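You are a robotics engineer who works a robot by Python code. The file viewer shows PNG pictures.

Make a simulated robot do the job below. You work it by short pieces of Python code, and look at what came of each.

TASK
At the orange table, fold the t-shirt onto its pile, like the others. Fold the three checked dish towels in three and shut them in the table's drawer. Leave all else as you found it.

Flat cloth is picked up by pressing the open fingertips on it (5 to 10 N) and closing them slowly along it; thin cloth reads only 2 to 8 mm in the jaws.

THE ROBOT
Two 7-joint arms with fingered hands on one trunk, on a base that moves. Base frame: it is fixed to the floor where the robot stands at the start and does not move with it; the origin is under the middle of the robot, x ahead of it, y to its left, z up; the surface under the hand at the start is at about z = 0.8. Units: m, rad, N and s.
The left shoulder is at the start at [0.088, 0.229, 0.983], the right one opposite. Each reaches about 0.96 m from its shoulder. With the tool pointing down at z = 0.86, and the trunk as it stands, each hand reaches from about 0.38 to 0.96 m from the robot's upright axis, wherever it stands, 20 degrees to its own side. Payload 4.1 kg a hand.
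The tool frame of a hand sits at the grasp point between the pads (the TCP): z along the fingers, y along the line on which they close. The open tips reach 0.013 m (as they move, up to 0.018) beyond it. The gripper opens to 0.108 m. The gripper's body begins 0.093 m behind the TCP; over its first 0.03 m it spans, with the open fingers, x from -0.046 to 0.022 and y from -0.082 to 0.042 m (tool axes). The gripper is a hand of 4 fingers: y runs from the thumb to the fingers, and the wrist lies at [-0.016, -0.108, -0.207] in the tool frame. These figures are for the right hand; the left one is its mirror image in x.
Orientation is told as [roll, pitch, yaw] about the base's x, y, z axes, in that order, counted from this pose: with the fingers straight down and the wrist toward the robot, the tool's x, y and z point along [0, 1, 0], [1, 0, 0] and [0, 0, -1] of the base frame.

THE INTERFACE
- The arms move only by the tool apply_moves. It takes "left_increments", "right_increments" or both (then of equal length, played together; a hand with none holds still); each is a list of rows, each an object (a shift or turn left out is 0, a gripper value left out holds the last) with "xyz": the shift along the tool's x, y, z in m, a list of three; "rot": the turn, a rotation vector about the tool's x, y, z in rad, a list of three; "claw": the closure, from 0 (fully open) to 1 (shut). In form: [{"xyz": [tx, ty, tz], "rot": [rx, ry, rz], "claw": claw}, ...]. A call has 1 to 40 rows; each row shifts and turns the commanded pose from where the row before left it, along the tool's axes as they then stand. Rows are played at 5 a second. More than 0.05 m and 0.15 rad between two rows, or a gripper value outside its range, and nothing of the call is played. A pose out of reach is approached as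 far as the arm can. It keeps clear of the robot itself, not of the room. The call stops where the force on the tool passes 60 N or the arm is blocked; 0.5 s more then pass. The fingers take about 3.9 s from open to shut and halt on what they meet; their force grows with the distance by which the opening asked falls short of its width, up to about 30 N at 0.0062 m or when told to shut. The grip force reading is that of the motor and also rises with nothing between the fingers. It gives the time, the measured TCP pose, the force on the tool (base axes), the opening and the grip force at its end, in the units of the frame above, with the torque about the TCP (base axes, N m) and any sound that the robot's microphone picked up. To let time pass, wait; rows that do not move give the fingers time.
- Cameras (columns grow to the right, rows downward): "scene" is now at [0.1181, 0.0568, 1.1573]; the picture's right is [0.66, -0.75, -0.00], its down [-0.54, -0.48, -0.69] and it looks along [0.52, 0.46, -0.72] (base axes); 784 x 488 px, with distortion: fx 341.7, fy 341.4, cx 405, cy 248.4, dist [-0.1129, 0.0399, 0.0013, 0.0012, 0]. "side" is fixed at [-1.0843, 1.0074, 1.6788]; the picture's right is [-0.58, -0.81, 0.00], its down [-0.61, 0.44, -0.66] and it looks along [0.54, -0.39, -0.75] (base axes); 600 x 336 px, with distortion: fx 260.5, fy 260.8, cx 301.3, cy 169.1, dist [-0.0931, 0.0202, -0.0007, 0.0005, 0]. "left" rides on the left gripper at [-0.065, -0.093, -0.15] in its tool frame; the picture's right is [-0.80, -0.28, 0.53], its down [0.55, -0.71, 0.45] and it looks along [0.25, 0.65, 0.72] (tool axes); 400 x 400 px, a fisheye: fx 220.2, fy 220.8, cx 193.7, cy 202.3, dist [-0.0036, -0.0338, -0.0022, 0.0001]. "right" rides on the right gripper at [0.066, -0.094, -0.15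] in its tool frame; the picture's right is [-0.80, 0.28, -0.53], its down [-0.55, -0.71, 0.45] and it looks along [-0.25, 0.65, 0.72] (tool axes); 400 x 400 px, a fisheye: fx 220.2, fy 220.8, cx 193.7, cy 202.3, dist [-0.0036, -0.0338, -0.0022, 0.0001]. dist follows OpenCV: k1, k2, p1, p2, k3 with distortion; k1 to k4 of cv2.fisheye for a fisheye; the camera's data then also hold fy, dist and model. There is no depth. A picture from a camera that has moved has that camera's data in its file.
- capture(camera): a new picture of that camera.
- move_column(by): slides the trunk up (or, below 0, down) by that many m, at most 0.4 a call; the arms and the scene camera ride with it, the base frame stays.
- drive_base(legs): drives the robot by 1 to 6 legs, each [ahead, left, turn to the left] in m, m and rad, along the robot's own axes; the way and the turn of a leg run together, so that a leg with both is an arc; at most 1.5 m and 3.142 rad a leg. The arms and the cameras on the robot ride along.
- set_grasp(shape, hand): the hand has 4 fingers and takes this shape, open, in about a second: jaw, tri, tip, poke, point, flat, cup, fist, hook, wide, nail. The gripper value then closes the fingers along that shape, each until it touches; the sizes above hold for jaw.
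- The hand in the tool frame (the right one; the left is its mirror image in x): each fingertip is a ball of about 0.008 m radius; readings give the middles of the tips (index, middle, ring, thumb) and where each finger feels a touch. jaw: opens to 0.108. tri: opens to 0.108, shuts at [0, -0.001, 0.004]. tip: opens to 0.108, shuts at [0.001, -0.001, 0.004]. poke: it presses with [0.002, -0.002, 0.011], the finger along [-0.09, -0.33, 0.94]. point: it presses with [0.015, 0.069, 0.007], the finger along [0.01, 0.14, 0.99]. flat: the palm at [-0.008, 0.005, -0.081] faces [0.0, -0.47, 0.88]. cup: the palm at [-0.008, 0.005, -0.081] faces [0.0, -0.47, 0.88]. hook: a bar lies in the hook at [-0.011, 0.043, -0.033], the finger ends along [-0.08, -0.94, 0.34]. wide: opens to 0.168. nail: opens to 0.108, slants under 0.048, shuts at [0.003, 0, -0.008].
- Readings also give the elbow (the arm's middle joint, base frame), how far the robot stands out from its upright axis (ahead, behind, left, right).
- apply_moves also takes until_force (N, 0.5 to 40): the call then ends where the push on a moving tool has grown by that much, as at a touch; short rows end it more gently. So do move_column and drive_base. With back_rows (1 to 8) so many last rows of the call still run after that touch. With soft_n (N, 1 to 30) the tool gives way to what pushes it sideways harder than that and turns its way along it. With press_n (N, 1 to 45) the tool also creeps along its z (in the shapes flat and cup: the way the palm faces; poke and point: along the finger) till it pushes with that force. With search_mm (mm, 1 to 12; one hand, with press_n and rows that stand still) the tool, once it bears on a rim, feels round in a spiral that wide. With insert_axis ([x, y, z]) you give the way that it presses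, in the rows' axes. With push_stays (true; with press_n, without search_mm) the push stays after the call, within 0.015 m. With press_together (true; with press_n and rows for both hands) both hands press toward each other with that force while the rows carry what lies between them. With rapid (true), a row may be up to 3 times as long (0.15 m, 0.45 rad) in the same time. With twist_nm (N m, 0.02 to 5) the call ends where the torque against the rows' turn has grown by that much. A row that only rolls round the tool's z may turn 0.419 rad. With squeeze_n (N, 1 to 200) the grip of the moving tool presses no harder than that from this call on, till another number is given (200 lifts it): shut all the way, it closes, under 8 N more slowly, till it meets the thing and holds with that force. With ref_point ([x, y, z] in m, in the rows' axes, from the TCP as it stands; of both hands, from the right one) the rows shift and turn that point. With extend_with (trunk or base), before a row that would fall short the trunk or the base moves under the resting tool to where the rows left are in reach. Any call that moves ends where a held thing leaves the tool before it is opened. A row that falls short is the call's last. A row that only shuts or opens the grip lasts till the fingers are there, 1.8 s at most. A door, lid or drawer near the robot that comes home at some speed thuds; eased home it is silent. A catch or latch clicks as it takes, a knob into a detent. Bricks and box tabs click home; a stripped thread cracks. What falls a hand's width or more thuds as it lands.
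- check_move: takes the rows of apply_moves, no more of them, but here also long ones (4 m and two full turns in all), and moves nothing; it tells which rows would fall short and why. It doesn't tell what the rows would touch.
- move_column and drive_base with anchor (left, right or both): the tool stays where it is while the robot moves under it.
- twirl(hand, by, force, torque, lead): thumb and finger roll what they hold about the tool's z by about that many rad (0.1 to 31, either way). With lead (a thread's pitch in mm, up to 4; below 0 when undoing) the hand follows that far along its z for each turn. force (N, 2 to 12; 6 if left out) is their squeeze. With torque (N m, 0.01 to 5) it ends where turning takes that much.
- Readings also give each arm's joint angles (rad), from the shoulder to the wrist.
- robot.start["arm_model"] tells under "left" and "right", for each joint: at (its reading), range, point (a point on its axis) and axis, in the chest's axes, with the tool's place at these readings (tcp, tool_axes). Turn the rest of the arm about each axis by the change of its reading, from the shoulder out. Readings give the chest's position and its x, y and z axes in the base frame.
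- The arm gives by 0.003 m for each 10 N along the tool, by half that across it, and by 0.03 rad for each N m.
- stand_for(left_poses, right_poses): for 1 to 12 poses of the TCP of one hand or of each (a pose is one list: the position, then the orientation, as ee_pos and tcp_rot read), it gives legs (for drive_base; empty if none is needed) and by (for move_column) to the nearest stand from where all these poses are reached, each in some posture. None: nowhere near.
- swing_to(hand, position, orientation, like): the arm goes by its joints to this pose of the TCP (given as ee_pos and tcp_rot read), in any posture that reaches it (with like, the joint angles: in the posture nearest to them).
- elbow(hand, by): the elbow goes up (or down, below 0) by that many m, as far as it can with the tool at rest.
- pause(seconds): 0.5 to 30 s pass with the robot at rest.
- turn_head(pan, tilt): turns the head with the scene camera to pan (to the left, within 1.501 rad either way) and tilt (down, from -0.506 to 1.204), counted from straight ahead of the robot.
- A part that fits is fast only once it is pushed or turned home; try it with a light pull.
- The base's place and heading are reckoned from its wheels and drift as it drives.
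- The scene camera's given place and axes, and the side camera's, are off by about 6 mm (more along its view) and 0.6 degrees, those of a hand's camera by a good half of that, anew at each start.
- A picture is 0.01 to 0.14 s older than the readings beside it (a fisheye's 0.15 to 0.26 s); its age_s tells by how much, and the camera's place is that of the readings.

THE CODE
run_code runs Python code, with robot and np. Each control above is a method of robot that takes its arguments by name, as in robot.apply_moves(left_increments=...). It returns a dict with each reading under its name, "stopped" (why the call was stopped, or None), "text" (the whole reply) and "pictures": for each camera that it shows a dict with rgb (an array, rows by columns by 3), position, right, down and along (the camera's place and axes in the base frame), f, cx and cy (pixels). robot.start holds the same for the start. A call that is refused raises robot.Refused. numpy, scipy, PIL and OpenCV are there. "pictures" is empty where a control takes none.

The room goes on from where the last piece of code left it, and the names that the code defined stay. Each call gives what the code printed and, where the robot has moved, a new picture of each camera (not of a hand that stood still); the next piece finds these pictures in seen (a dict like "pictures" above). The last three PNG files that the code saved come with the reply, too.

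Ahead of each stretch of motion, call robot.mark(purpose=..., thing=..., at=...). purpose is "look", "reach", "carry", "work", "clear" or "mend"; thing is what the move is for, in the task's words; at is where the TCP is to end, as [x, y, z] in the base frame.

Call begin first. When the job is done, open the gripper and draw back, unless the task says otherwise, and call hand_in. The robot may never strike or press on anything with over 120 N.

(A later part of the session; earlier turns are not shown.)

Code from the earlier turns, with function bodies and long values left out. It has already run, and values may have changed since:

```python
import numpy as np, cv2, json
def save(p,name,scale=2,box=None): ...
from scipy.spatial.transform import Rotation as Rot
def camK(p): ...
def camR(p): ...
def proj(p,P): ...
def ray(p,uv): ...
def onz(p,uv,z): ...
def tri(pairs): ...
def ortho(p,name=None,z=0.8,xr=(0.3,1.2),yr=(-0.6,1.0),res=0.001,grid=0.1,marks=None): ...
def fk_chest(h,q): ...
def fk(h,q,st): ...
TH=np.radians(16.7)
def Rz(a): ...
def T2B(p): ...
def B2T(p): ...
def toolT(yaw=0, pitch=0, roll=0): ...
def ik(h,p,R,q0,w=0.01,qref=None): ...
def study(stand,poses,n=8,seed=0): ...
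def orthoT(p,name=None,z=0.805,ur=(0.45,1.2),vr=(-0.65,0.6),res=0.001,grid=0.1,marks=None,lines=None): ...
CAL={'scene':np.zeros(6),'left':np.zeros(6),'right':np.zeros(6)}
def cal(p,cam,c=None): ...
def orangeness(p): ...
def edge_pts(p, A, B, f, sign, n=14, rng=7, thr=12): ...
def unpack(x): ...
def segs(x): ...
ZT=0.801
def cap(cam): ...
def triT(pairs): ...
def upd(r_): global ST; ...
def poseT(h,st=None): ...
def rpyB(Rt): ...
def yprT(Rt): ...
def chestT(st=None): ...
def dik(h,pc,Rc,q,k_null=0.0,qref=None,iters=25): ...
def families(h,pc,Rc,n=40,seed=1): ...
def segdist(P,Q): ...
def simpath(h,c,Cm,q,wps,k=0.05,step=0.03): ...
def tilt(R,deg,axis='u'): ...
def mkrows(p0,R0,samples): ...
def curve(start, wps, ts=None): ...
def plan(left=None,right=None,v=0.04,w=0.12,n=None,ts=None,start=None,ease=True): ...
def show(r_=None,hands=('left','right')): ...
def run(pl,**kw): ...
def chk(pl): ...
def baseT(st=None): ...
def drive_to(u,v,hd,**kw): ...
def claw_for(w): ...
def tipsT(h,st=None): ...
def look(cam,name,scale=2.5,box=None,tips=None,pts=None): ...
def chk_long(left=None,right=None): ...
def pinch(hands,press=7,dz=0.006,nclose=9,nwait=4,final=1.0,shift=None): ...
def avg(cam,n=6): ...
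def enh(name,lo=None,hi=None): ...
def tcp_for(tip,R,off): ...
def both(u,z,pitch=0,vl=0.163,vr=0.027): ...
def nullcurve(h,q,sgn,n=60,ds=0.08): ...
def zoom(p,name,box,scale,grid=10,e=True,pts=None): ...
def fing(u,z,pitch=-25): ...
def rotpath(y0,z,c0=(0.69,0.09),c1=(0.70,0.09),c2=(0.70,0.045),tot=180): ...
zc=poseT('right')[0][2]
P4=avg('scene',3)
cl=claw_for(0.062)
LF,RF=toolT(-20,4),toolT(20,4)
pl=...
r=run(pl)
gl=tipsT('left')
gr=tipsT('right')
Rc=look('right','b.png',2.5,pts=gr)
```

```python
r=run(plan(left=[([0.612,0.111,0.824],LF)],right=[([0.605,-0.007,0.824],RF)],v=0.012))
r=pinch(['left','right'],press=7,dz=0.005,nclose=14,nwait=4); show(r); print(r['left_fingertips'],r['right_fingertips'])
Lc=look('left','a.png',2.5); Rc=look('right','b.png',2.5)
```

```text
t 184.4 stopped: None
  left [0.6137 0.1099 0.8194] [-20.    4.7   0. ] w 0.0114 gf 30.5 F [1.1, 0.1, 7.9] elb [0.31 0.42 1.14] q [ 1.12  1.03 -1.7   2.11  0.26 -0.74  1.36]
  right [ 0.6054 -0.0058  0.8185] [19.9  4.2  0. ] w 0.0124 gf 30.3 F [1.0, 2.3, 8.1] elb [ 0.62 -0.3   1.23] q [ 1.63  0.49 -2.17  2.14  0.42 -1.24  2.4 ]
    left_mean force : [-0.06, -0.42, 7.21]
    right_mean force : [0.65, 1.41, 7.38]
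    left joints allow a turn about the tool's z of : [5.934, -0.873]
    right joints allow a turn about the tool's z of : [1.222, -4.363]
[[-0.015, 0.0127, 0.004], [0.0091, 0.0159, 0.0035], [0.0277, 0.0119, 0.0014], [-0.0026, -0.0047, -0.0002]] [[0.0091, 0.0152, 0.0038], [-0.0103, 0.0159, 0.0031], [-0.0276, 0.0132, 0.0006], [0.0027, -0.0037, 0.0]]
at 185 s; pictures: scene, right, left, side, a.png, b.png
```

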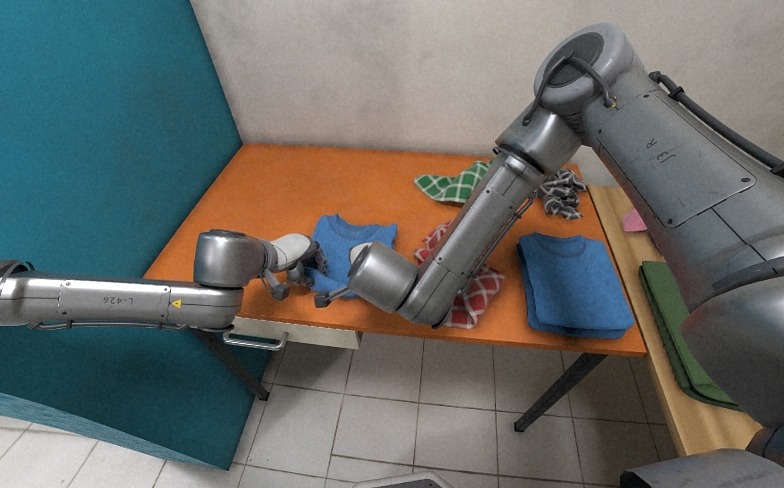

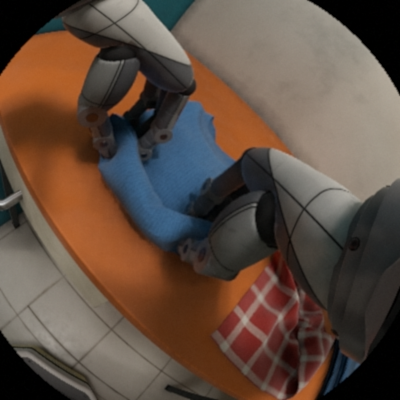

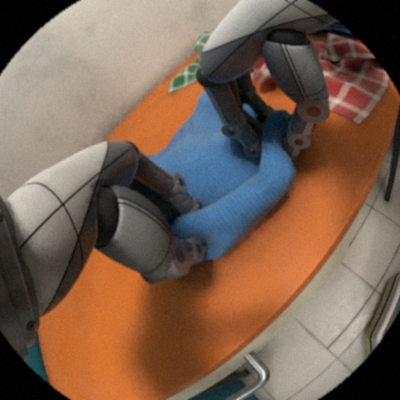

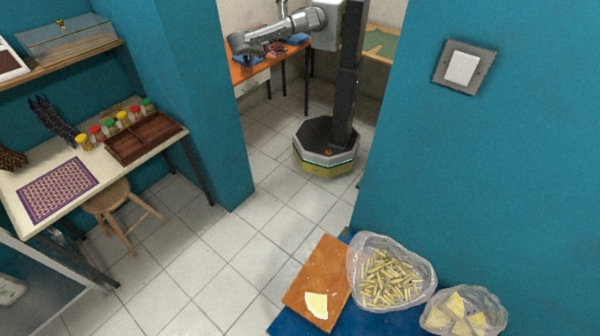

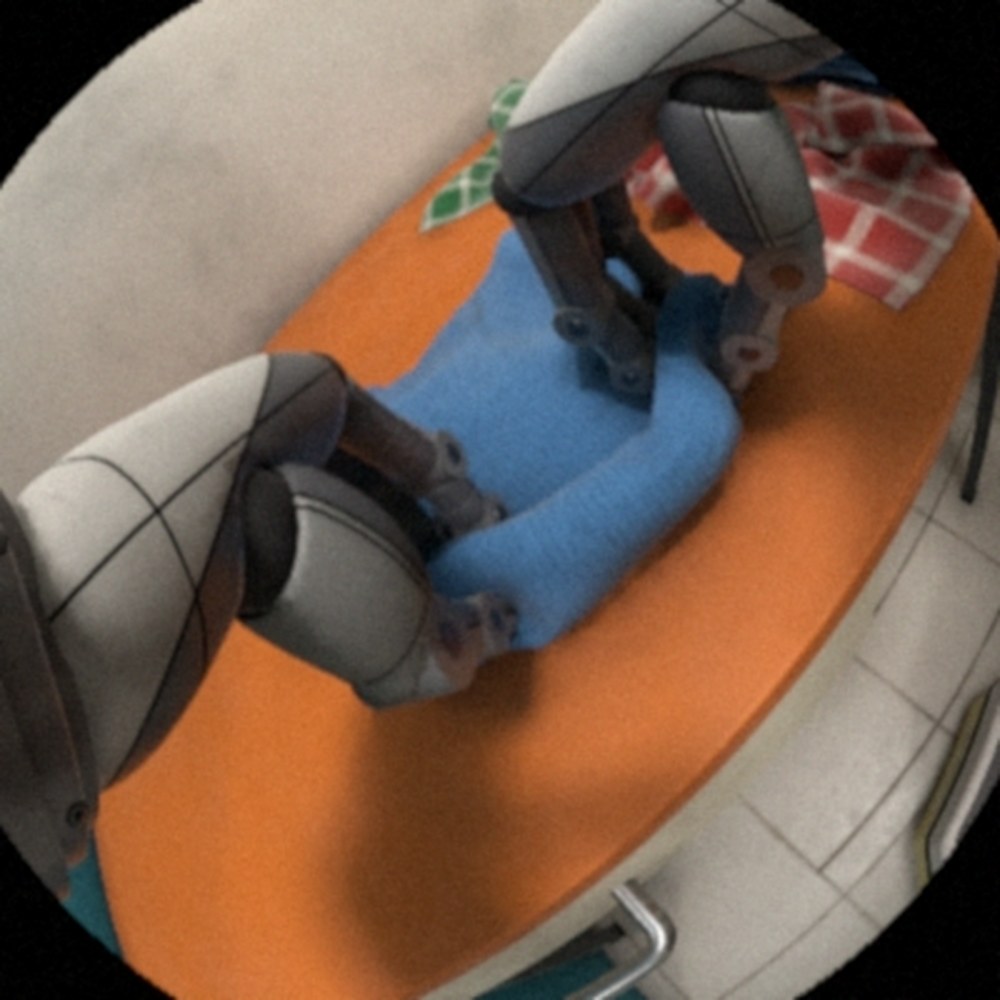

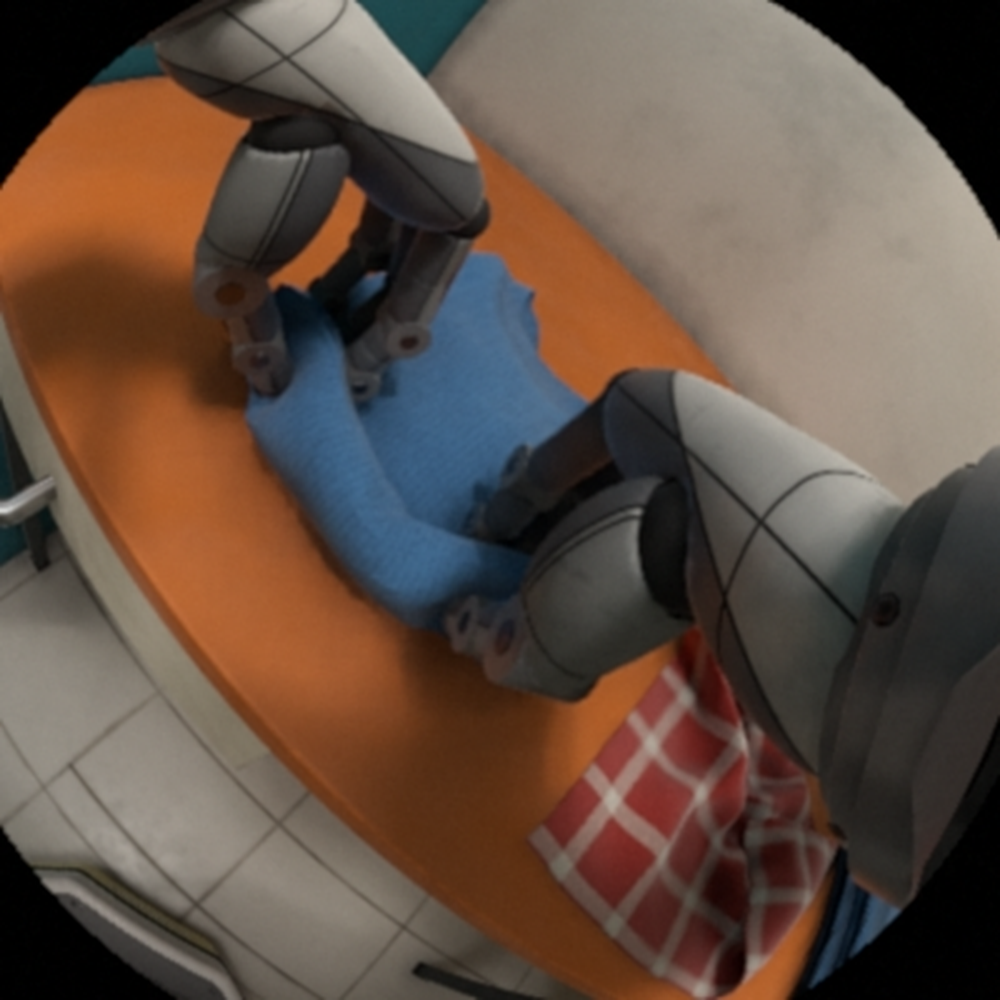

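```python
robot.mark(purpose='carry',thing='folded t-shirt to its pile',at=list(T2B([0.60,-0.43,0.86])))
def pair(u,vc,z,pitch=4,half=0.064,yaw=0,du=0.002):
    Rp=Rz(np.radians(yaw))@Rot.from_euler('y',-np.radians(pitch)).as_matrix(); d=Rz(np.radians(yaw))@np.array([du,half,0])
    return (np.array([u,vc,z])+d,Rp@toolT(-20)),(np.array([u,vc,z])-d,Rp@toolT(20))
def runpair(W,v=0.02,w=0.1,check=False,**kw):
    pl=plan(left=[a[0] for a in W],right=[a[1] for a in W],v=v,w=w)
    if check: chk(pl); return
    return run(pl,**kw)
r=runpair([pair(0.612,0.052,0.845,half=0.061),pair(0.64,0.052,0.92)],v=0.015); show(r)
if not r['stopped'] and min(r['left_grip_width'],r['right_grip_width'])>0.004:
    r=runpair([pair(0.70,0.05,1.01),pair(0.72,0.04,1.075)],v=0.02); show(r)
P4=avg('scene',3); save(P4,'c.png',3,(200,20,650,360)); Lc=look('left','a.png',2.5)
```

```text
t 187.3 stopped: None
  left [0.6413 0.116  0.9157] [-20.1   3.2   1. ] w 0.0048 gf 29.5 F [1.6, -2.7, 0.3] elb [0.33 0.42 1.23] q [ 1.38  1.09 -1.72  2.18  0.58 -0.76  1.26]
  right [ 0.6387 -0.0125  0.9168] [20.1  3.6 -0.9] w 0.0096 gf 29.8 F [-0.8, 3.1, -1.3] elb [ 0.61 -0.33  1.32] q [ 1.83  0.64 -2.1   2.22  0.62 -1.15  2.27]
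    left joints allow a turn about the tool's z of : [0.524, -0.873]
    right joints allow a turn about the tool's z of : [1.222, -4.363]
t 190.2 stopped: None
  left [0.7216 0.1028 1.0759] [-20.3   3.8   1.7] w 0.0048 gf 29.5 F [0.1, -2.0, -1.1] elb [0.35 0.38 1.34] q [ 1.77  1.05 -1.69  2.01  1.17 -0.74  0.97]
  right [ 0.7173 -0.0231  1.0748] [20.2  3.4 -1.3] w 0.0094 gf 29.9 F [-0.8, 1.6, 0.3] elb [ 0.56 -0.38  1.43] q [ 2.12  0.83 -2.04  2.12  1.05 -0.93  1.87]
    left joints allow a turn about the tool's z of : [3.316, -0.873]
    right joints allow a turn about the tool's z of : [1.047, -0.698]
at 191 s; pictures: scene, right, left, side, c.png, a.png
```

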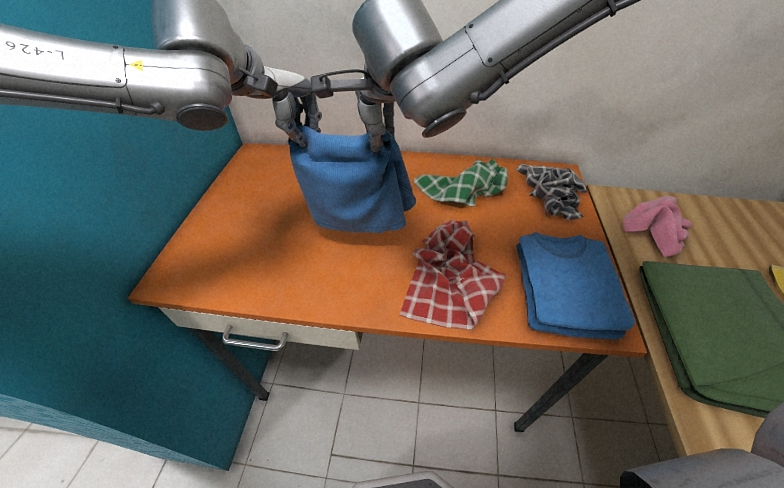

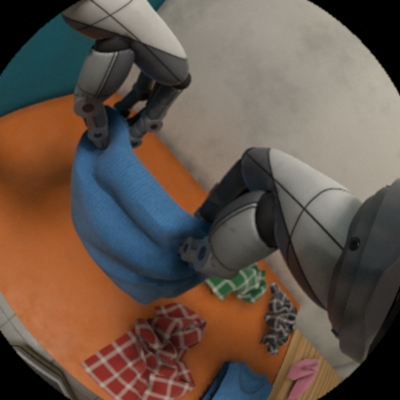

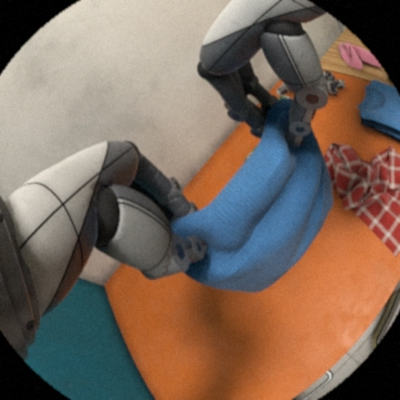

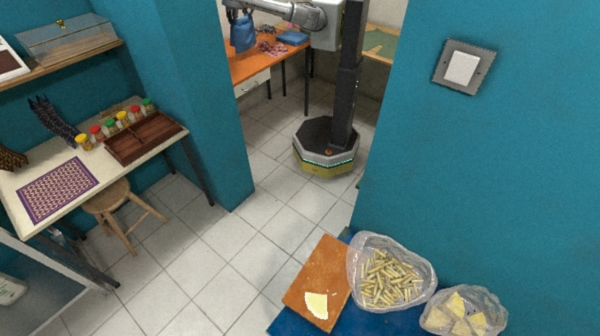

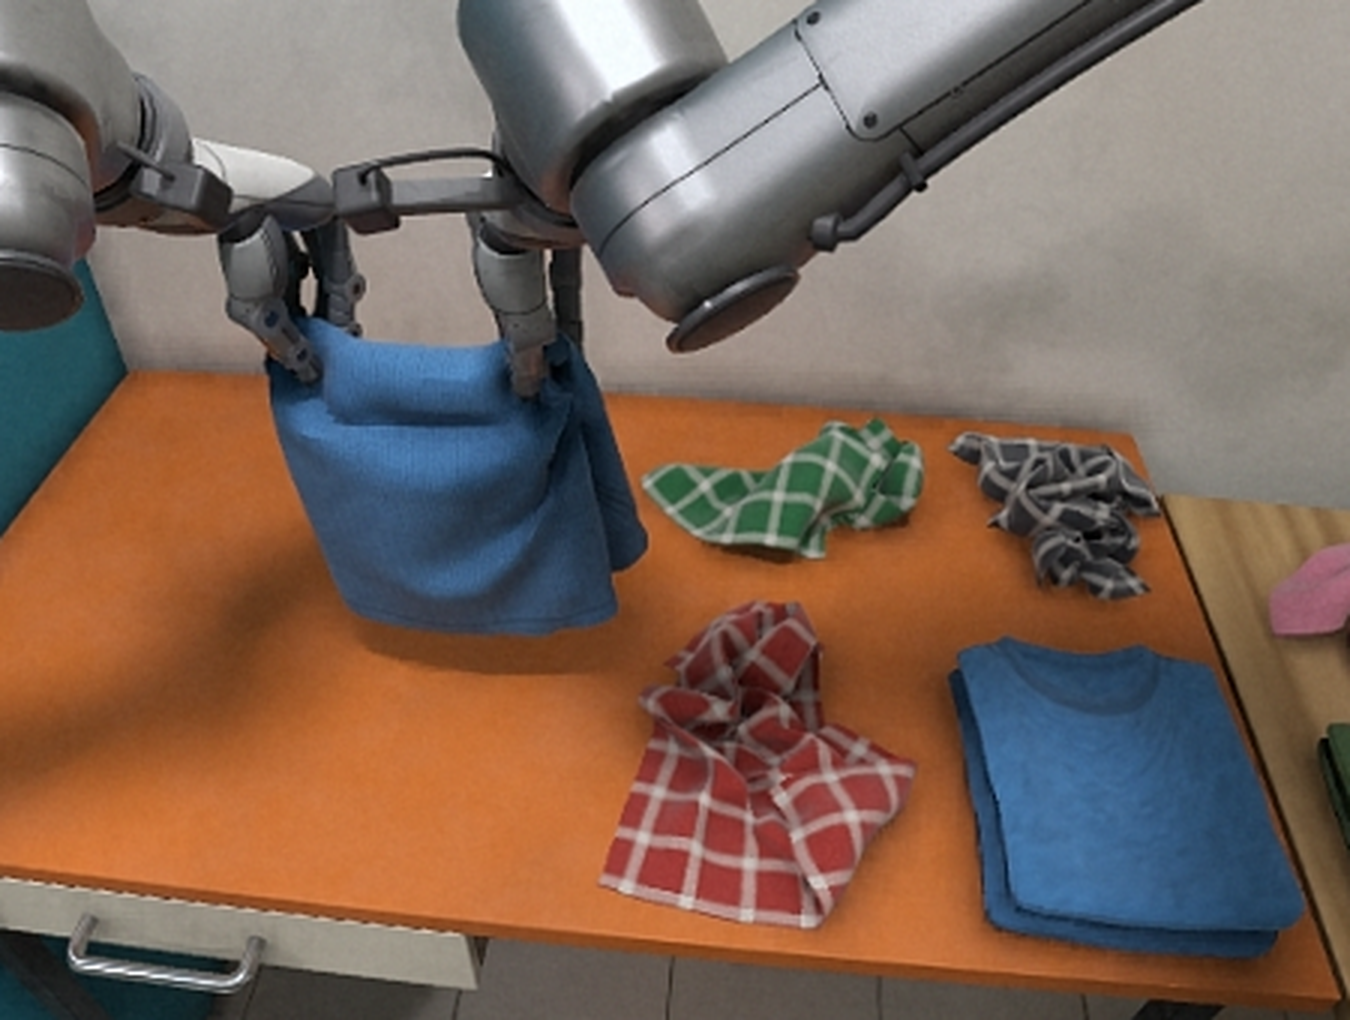

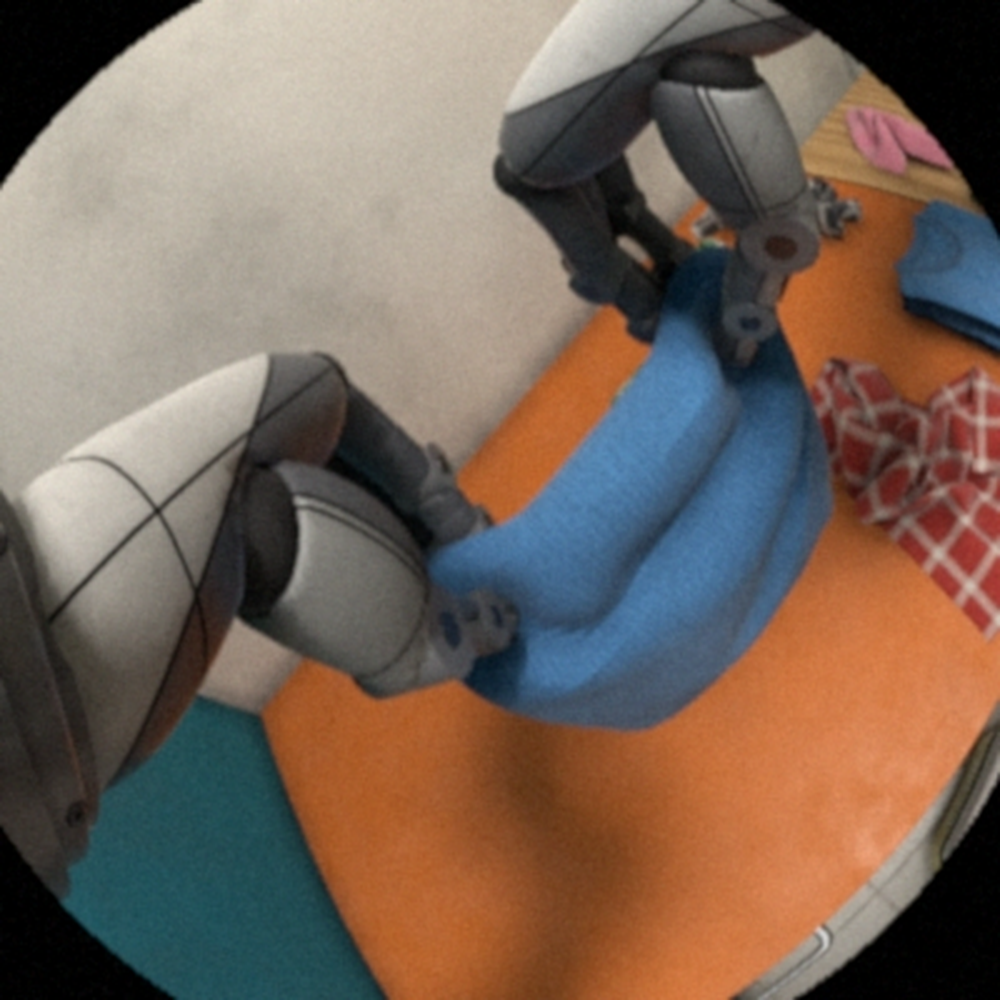

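```python
Sd=cap('side')
def onu(p,uv,u):
    d=Rz(-TH)@ray(p,uv)[0]; o=B2T(p['position']); return o+d*(u-o[0])/d[0]
for u in (0.68,0.71,0.74): print(u,onu(P4,(360,231),u),onu(P4,(404,225),u),onu(P4,(413,207),u+0.04))
Rc=avg('right',4); Lc=avg('left',4)
orthoT(P4,'a.png',z=0.834,ur=(0.48,0.9),vr=(-0.62,-0.2),res=0.0005,grid=0.05)
zoom(Sd,'b.png',(215,0,320,90),9,grid=10,e=False,pts=[[0.72,0.04,0.801],[0.72,0.04,0.85],[0.72,0.04,0.9]])
zoom(Rc,'c.png',(50,100,260,330),4,grid=10,e=False)
```

```text
Traceback (most recent call last):
  File "code58", line 2, in <module>
    Sd=cap('side')
  File "code8", line 4, in cap
    return cal(robot.capture(camera=cam)['pictures'][cam],cam)
  File "code7", line 5, in cal
    c=CAL[cam] if c is None else c
      ~~~^^^^^
KeyError: 'side'
at 191 s; pictures: none, as the robot has not moved
```

```python
CAL['side']=np.zeros(6)
Sd=avg('side',6)
def onu(p,uv,u):
    d=Rz(-TH)@ray(p,uv)[0]; o=B2T(p['position']); return o+d*(u-o[0])/d[0]
for u in (0.68,0.71,0.74): print(u,onu(P4,(360,231),u),onu(P4,(404,225),u),onu(P4,(413,207),u+0.04))
Rc=avg('right',4); Lc=avg('left',4)
orthoT(P4,'a.png',z=0.834,ur=(0.48,0.9),vr=(-0.62,-0.2),res=0.0005,grid=0.05)
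zoom(Sd,'b.png',(215,0,320,90),9,grid=10,e=False,pts=[[0.72,0.04,0.801],[0.72,0.04,0.85],[0.72,0.04,0.9]])
zoom(Rc,'c.png',(50,100,260,330),4,grid=10,e=False)
```

```text
0.68 [0.68   0.013  0.9072] [ 0.68   -0.0738  0.9335] [ 0.72   -0.0867  0.9444]
0.71 [0.71   0.0221 0.8752] [ 0.71   -0.0704  0.9033] [ 0.75   -0.0844  0.9173]
0.74 [0.74   0.0312 0.8432] [ 0.74   -0.067   0.8731] [ 0.78   -0.0821  0.8902]
at 191 s; pictures: a.png, b.png, c.png
```

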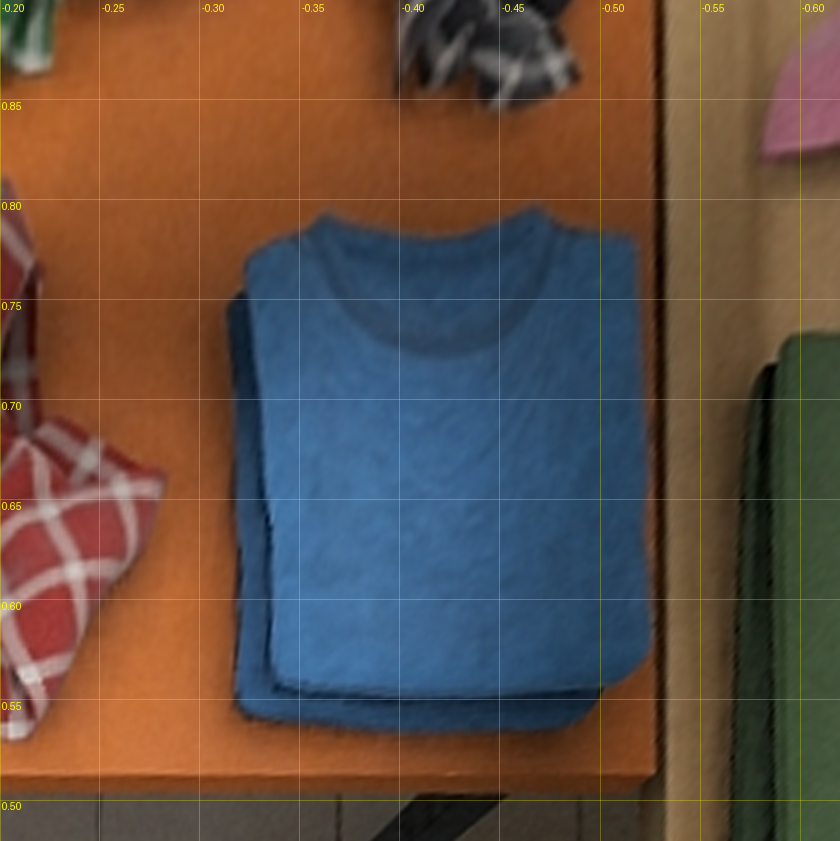

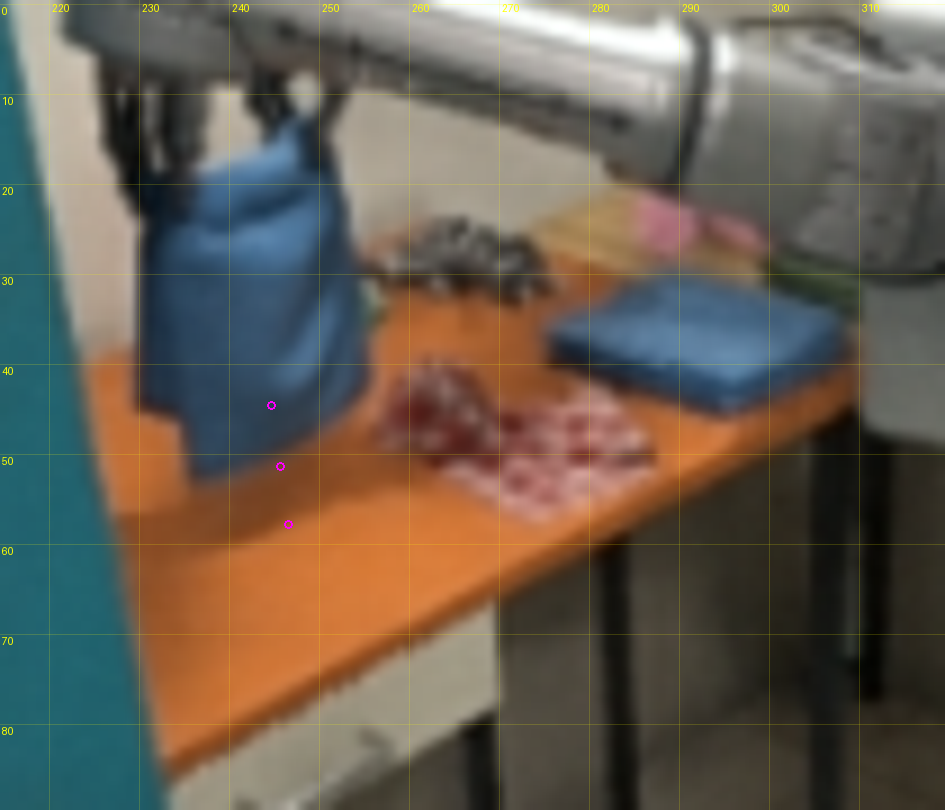

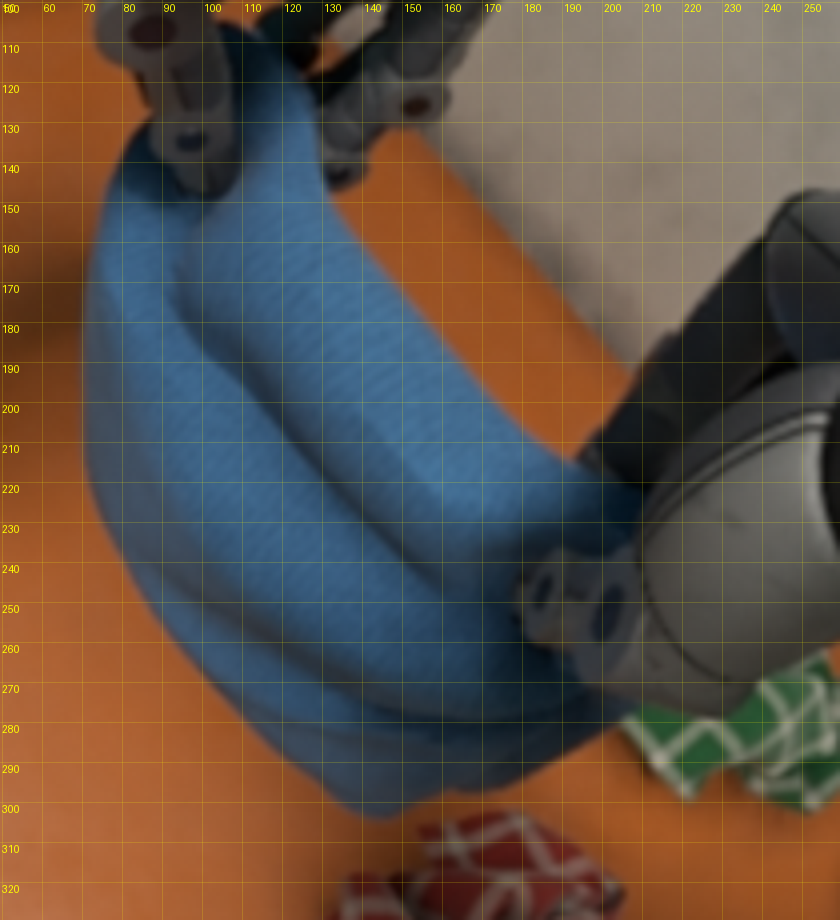

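```python
W=[pair(0.76,-0.01,1.105,yaw=5),pair(0.84,-0.112,1.105,yaw=15)]
runpair(W,check=True); r=runpair(W,v=0.025); show(r)
r=drive_to(0.035,-0.25,0); show(r); print(baseT())
r=upd(robot.turn_head(pan=-0.2,tilt=0.8))
P4=avg('scene',4); save(P4,'c.png',3,(200,20,650,360)); orthoT(P4,'a.png',z=0.834,ur=(0.48,0.9),vr=(-0.62,-0.2),res=0.0005,grid=0.05)
Sd=avg('side',6); zoom(Sd,'b.png',(240,0,345,90),9,grid=10,e=False)
```

```text
14 rows: every row is in reach
t 193.2 stopped: None
  left [ 0.8264 -0.0516  1.105 ] [-5.   3.6  1.4] w 0.0044 gf 29.9 F [0.4, -2.0, 0.0] elb [0.46 0.21 1.35] q [ 1.9   0.55 -1.67  1.56  1.25 -0.95  1.26]
  right [ 0.8554 -0.1768  1.1055] [34.9  3.9 -1.8] w 0.009 gf 29.7 F [-1.5, 0.9, -1.9] elb [ 0.54 -0.5   1.41] q [ 2.06  1.14 -2.12  1.87  1.36 -0.55  0.96]
    left joints allow a turn about the tool's z of : [1.571, -0.873]
    right joints allow a turn about the tool's z of : [0.873, -0.175]
t 195.2 stopped: None
  left [ 0.7709 -0.3388  1.1045] [-19.6   3.7   1.4] w 0.0044 gf 29.4 F [-0.6, -1.0, -0.5] elb [0.48 0.01 1.35] q [ 1.9   0.55 -1.67  1.56  1.24 -0.95  1.26]
  right [ 0.7672 -0.4673  1.1056] [20.3  3.9 -1.8] w 0.009 gf 29.4 F [0.0, 2.7, 0.4] elb [ 0.38 -0.7   1.41] q [ 2.06  1.14 -2.12  1.87  1.36 -0.55  0.96]
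(array([ 0.0362, -0.25  ]), np.float64(0.25955073587236865))
at 197 s; pictures: scene, right, left, side, c.png, a.png, b.png
```

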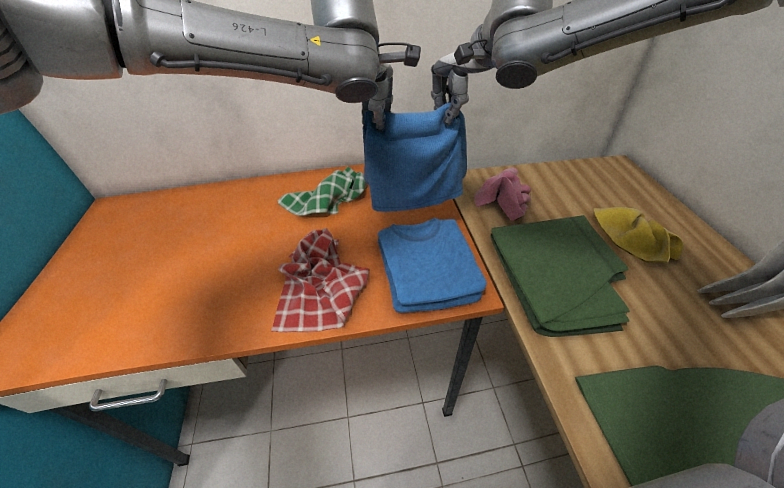

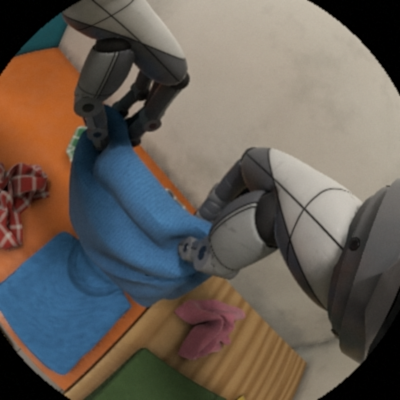

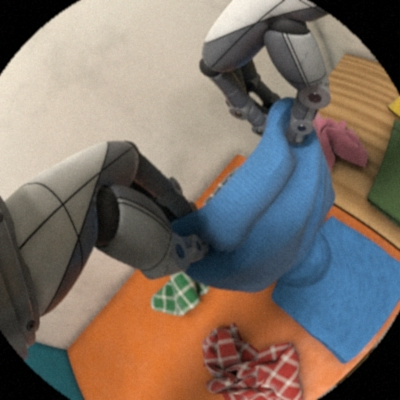

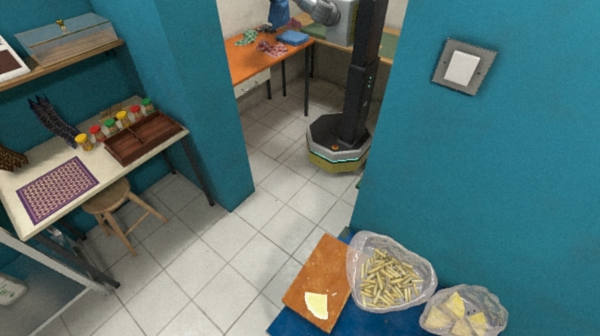

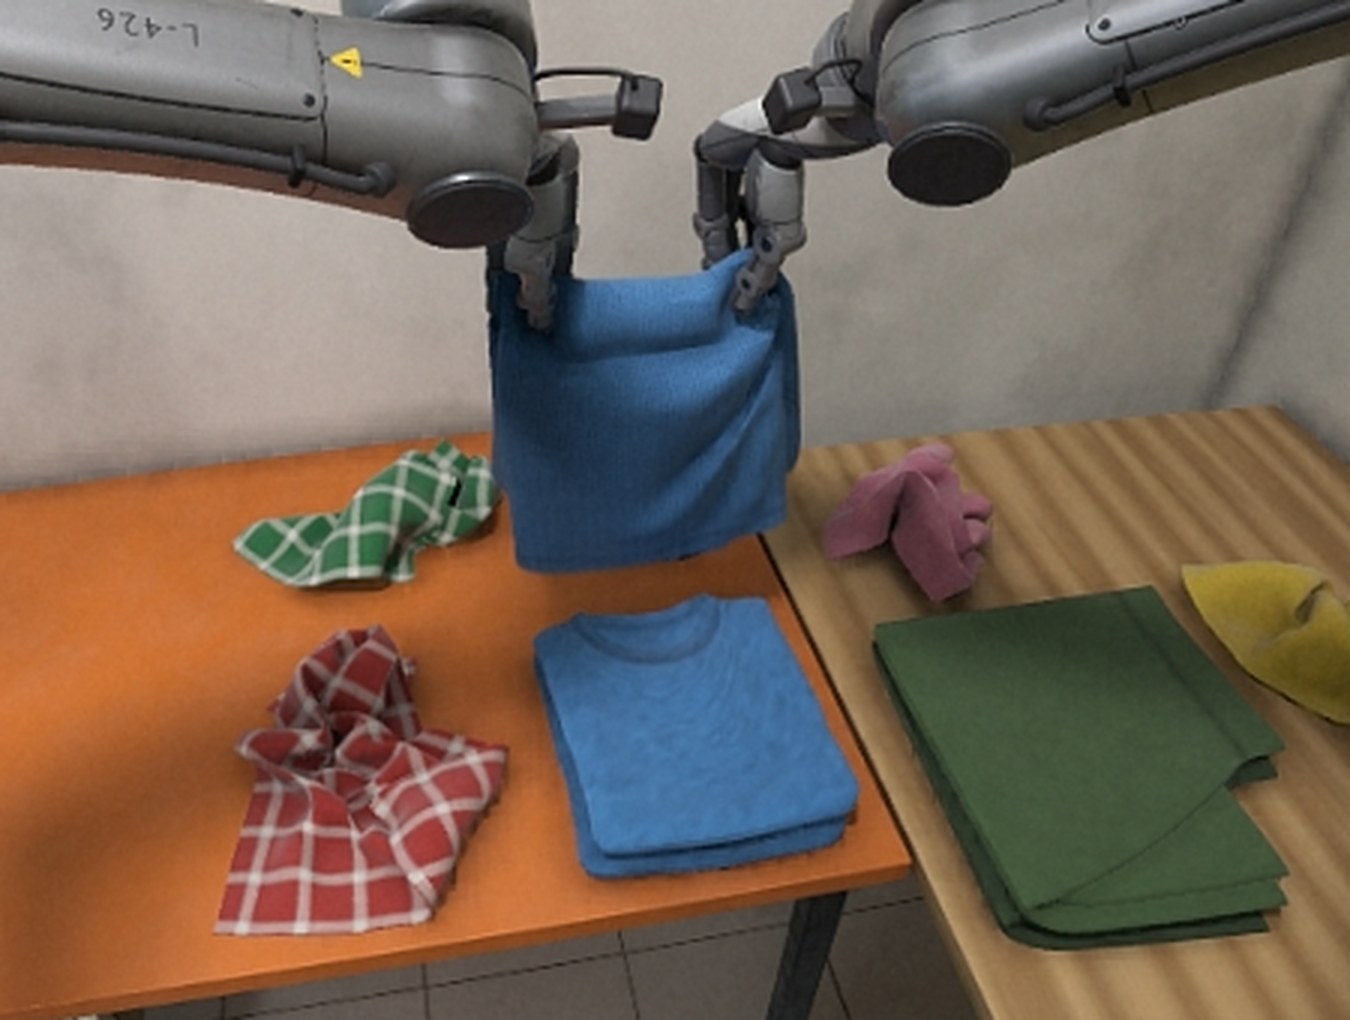

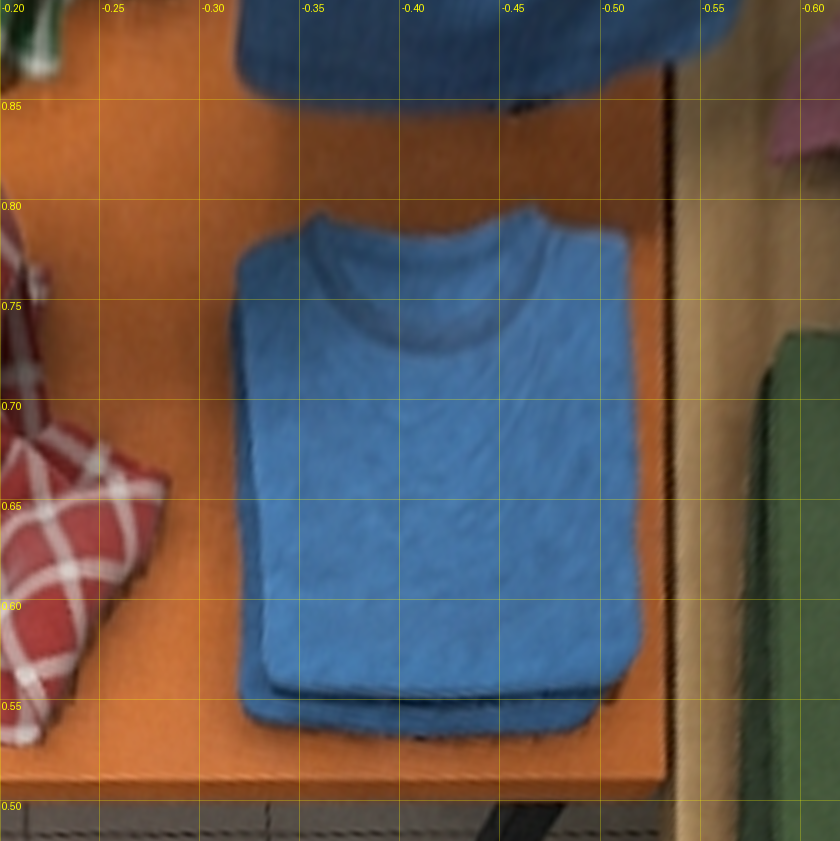

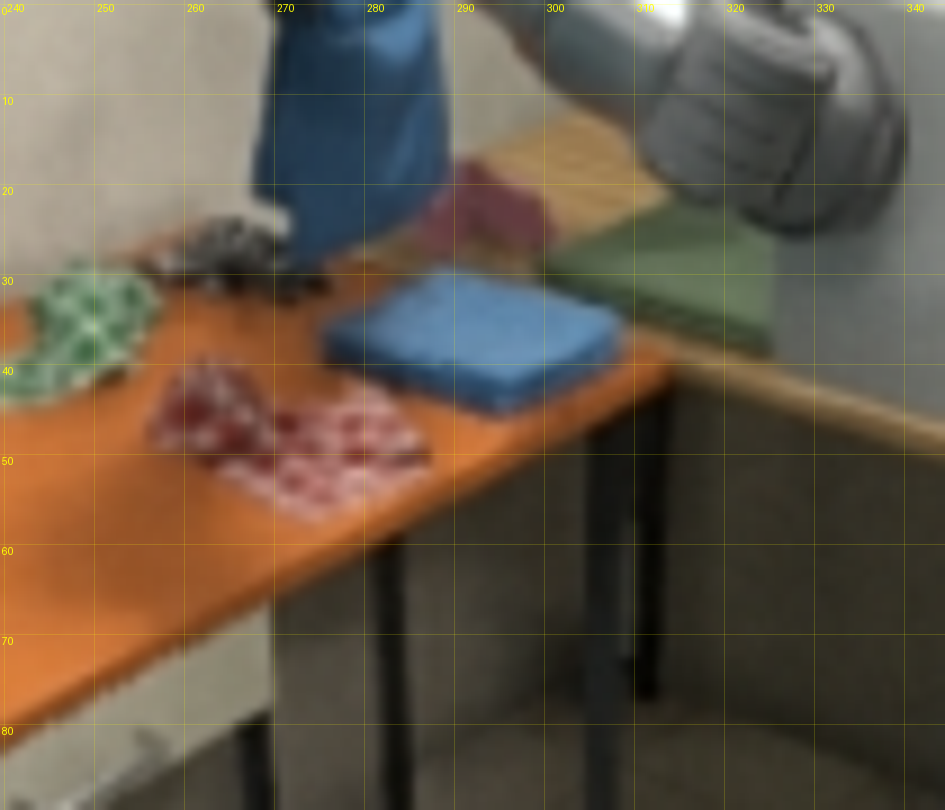

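```python
vc=-0.416
W=[pair(0.795,vc,1.07,du=0.001),pair(0.768,vc,1.03,2,du=0.001),pair(0.705,vc,0.975,0,du=0.001)]
W2=[pair(0.645,vc,0.918,0,du=0.001),pair(0.605,vc,0.872,0,du=0.001)]
runpair(W+W2,check=True)
r=runpair(W,v=0.016); show(r)
Lc=look('left','a.png',2.5); Rc=look('right','b.png',2.5); Sd=avg('side',6); zoom(Sd,'c.png',(240,0,345,90),9,grid=0,e=False)
```

```text
22 rows: every row is in reach
t 201.6 stopped: None
  left [ 0.7065 -0.3521  0.9757] [-19.9   0.1   0.1] w 0.0042 gf 30.5 F [0.0, -1.1, -0.7] elb [0.5  0.01 1.29] q [ 1.74  0.51 -1.74  1.74  0.99 -0.96  1.54]
  right [ 0.7042 -0.48    0.9756] [20.2  0.2  0. ] w 0.0088 gf 30.2 F [-0.1, 3.5, 0.9] elb [ 0.38 -0.74  1.34] q [ 1.77  1.22 -2.08  2.04  0.89 -0.56  1.28]
    left joints allow a turn about the tool's z of : [0.698, -1.047]
    right joints allow a turn about the tool's z of : [0.873, -0.349]
at 202 s; pictures: scene, right, left, side, a.png, b.png, c.png
```

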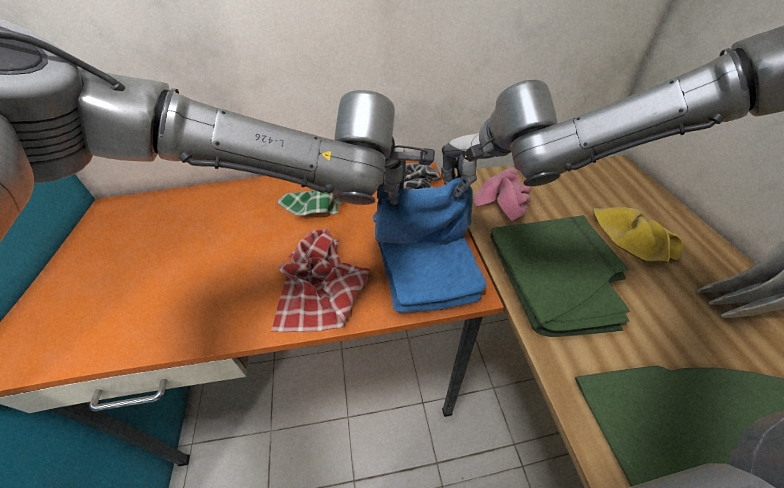

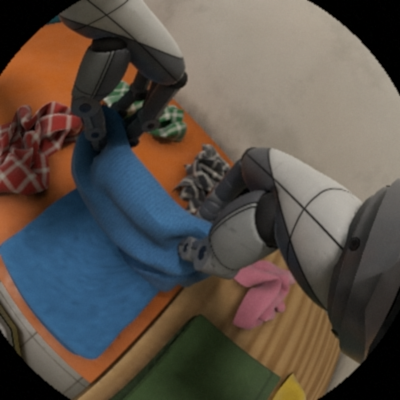

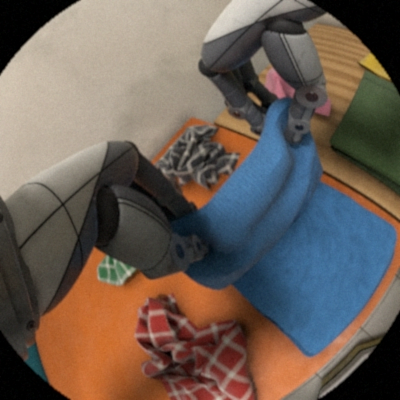

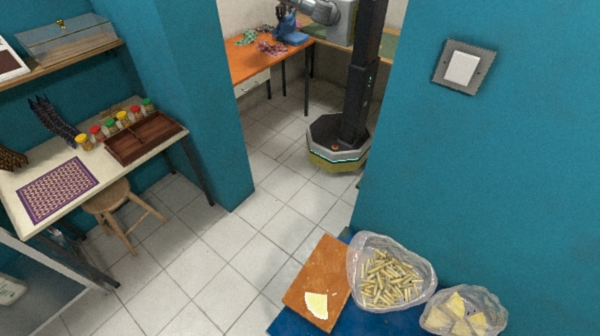

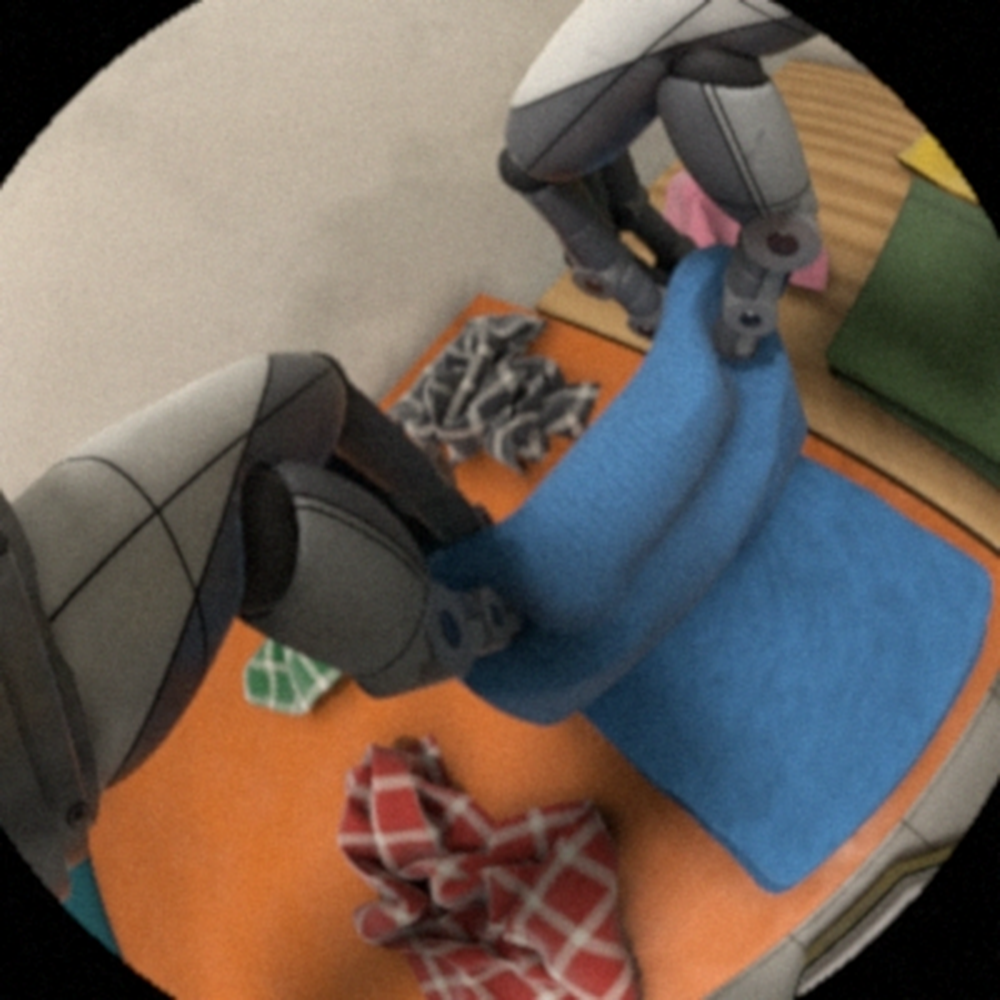

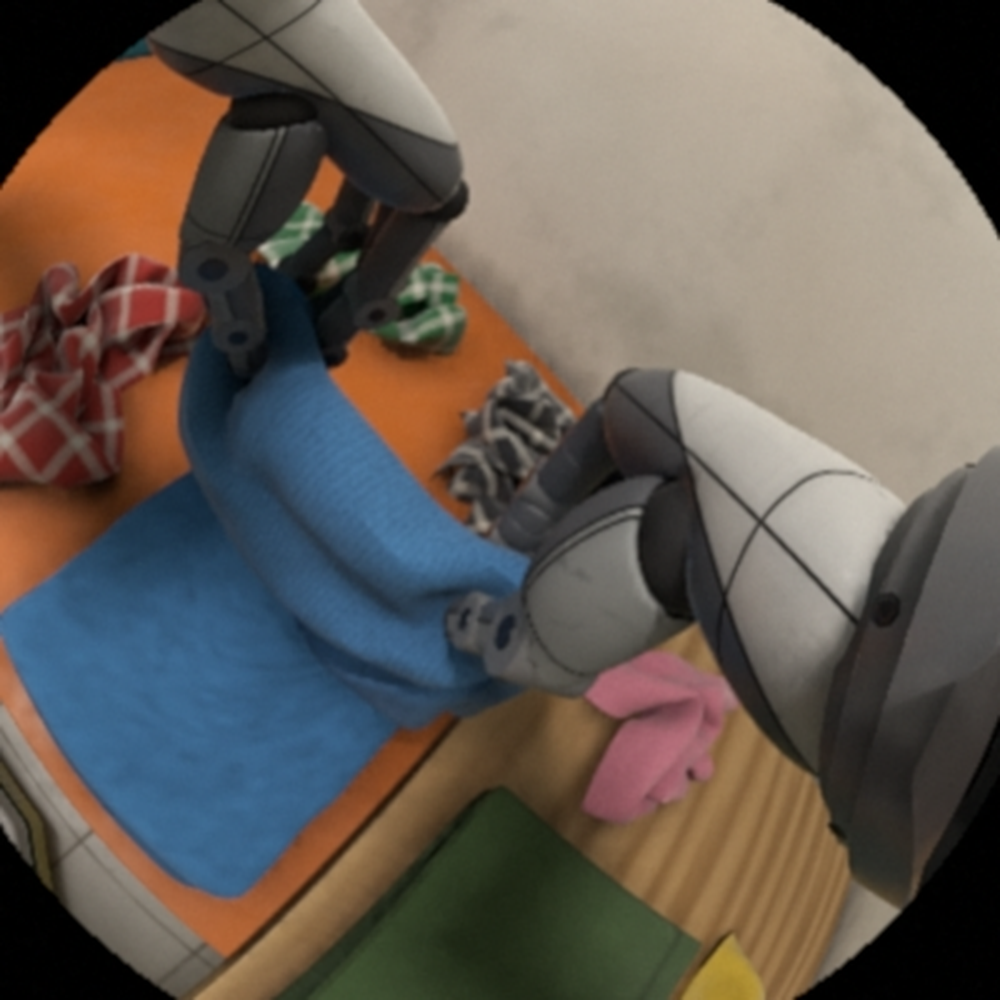

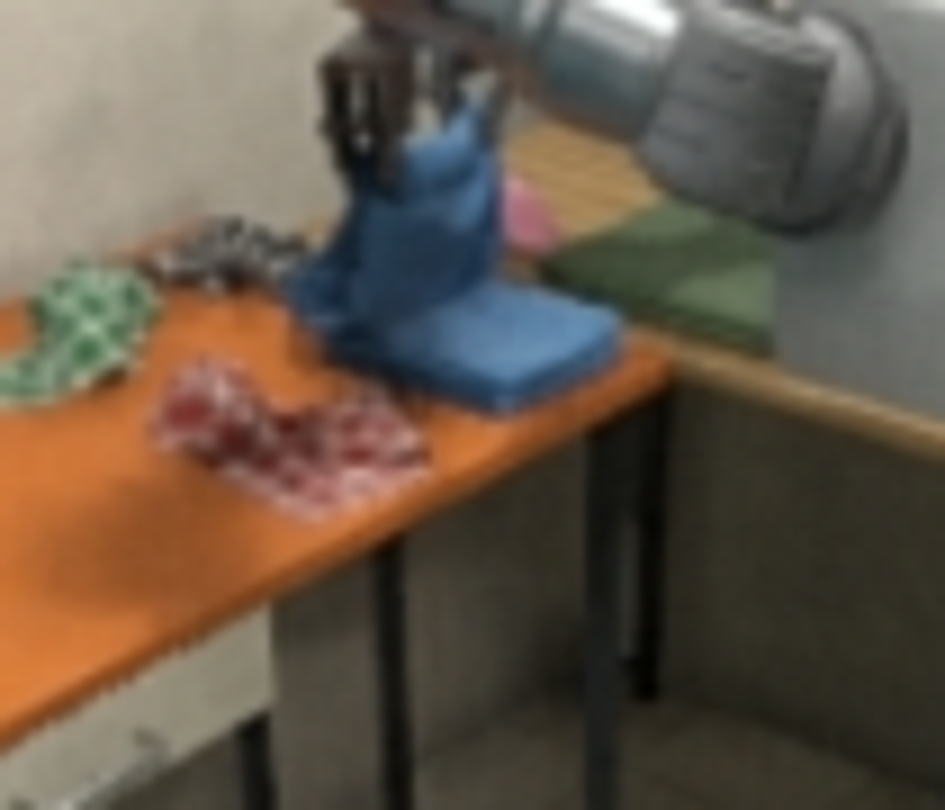

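```python
r=runpair(W2,v=0.016); show(r)
Lc=look('left','a.png',2.5); Rc=look('right','b.png',2.5); P4=avg('scene',4); orthoT(P4,'c.png',z=0.85,ur=(0.48,0.9),vr=(-0.62,-0.2),res=0.0005,grid=0.05)
```

```text
t 204.8 stopped: None
  left [ 0.6053 -0.3518  0.8718] [-19.9   0.1   0.1] w 0.0042 gf 30.6 F [1.1, -2.0, 1.0] elb [0.51 0.02 1.21] q [ 1.56  0.46 -1.82  1.96  0.64 -1.12  1.84]
  right [ 0.6036 -0.4801  0.8724] [19.9 -0.2 -0.1] w 0.0088 gf 30.2 F [0.7, 2.0, -0.7] elb [ 0.36 -0.79  1.26] q [ 1.42  1.28 -2.    2.23  0.36 -0.71  1.59]
    left joints allow a turn about the tool's z of : [3.142, -1.047]
    right joints allow a turn about the tool's z of : [1.047, -4.363]
at 205 s; pictures: scene, right, left, side, a.png, b.png, c.png
```

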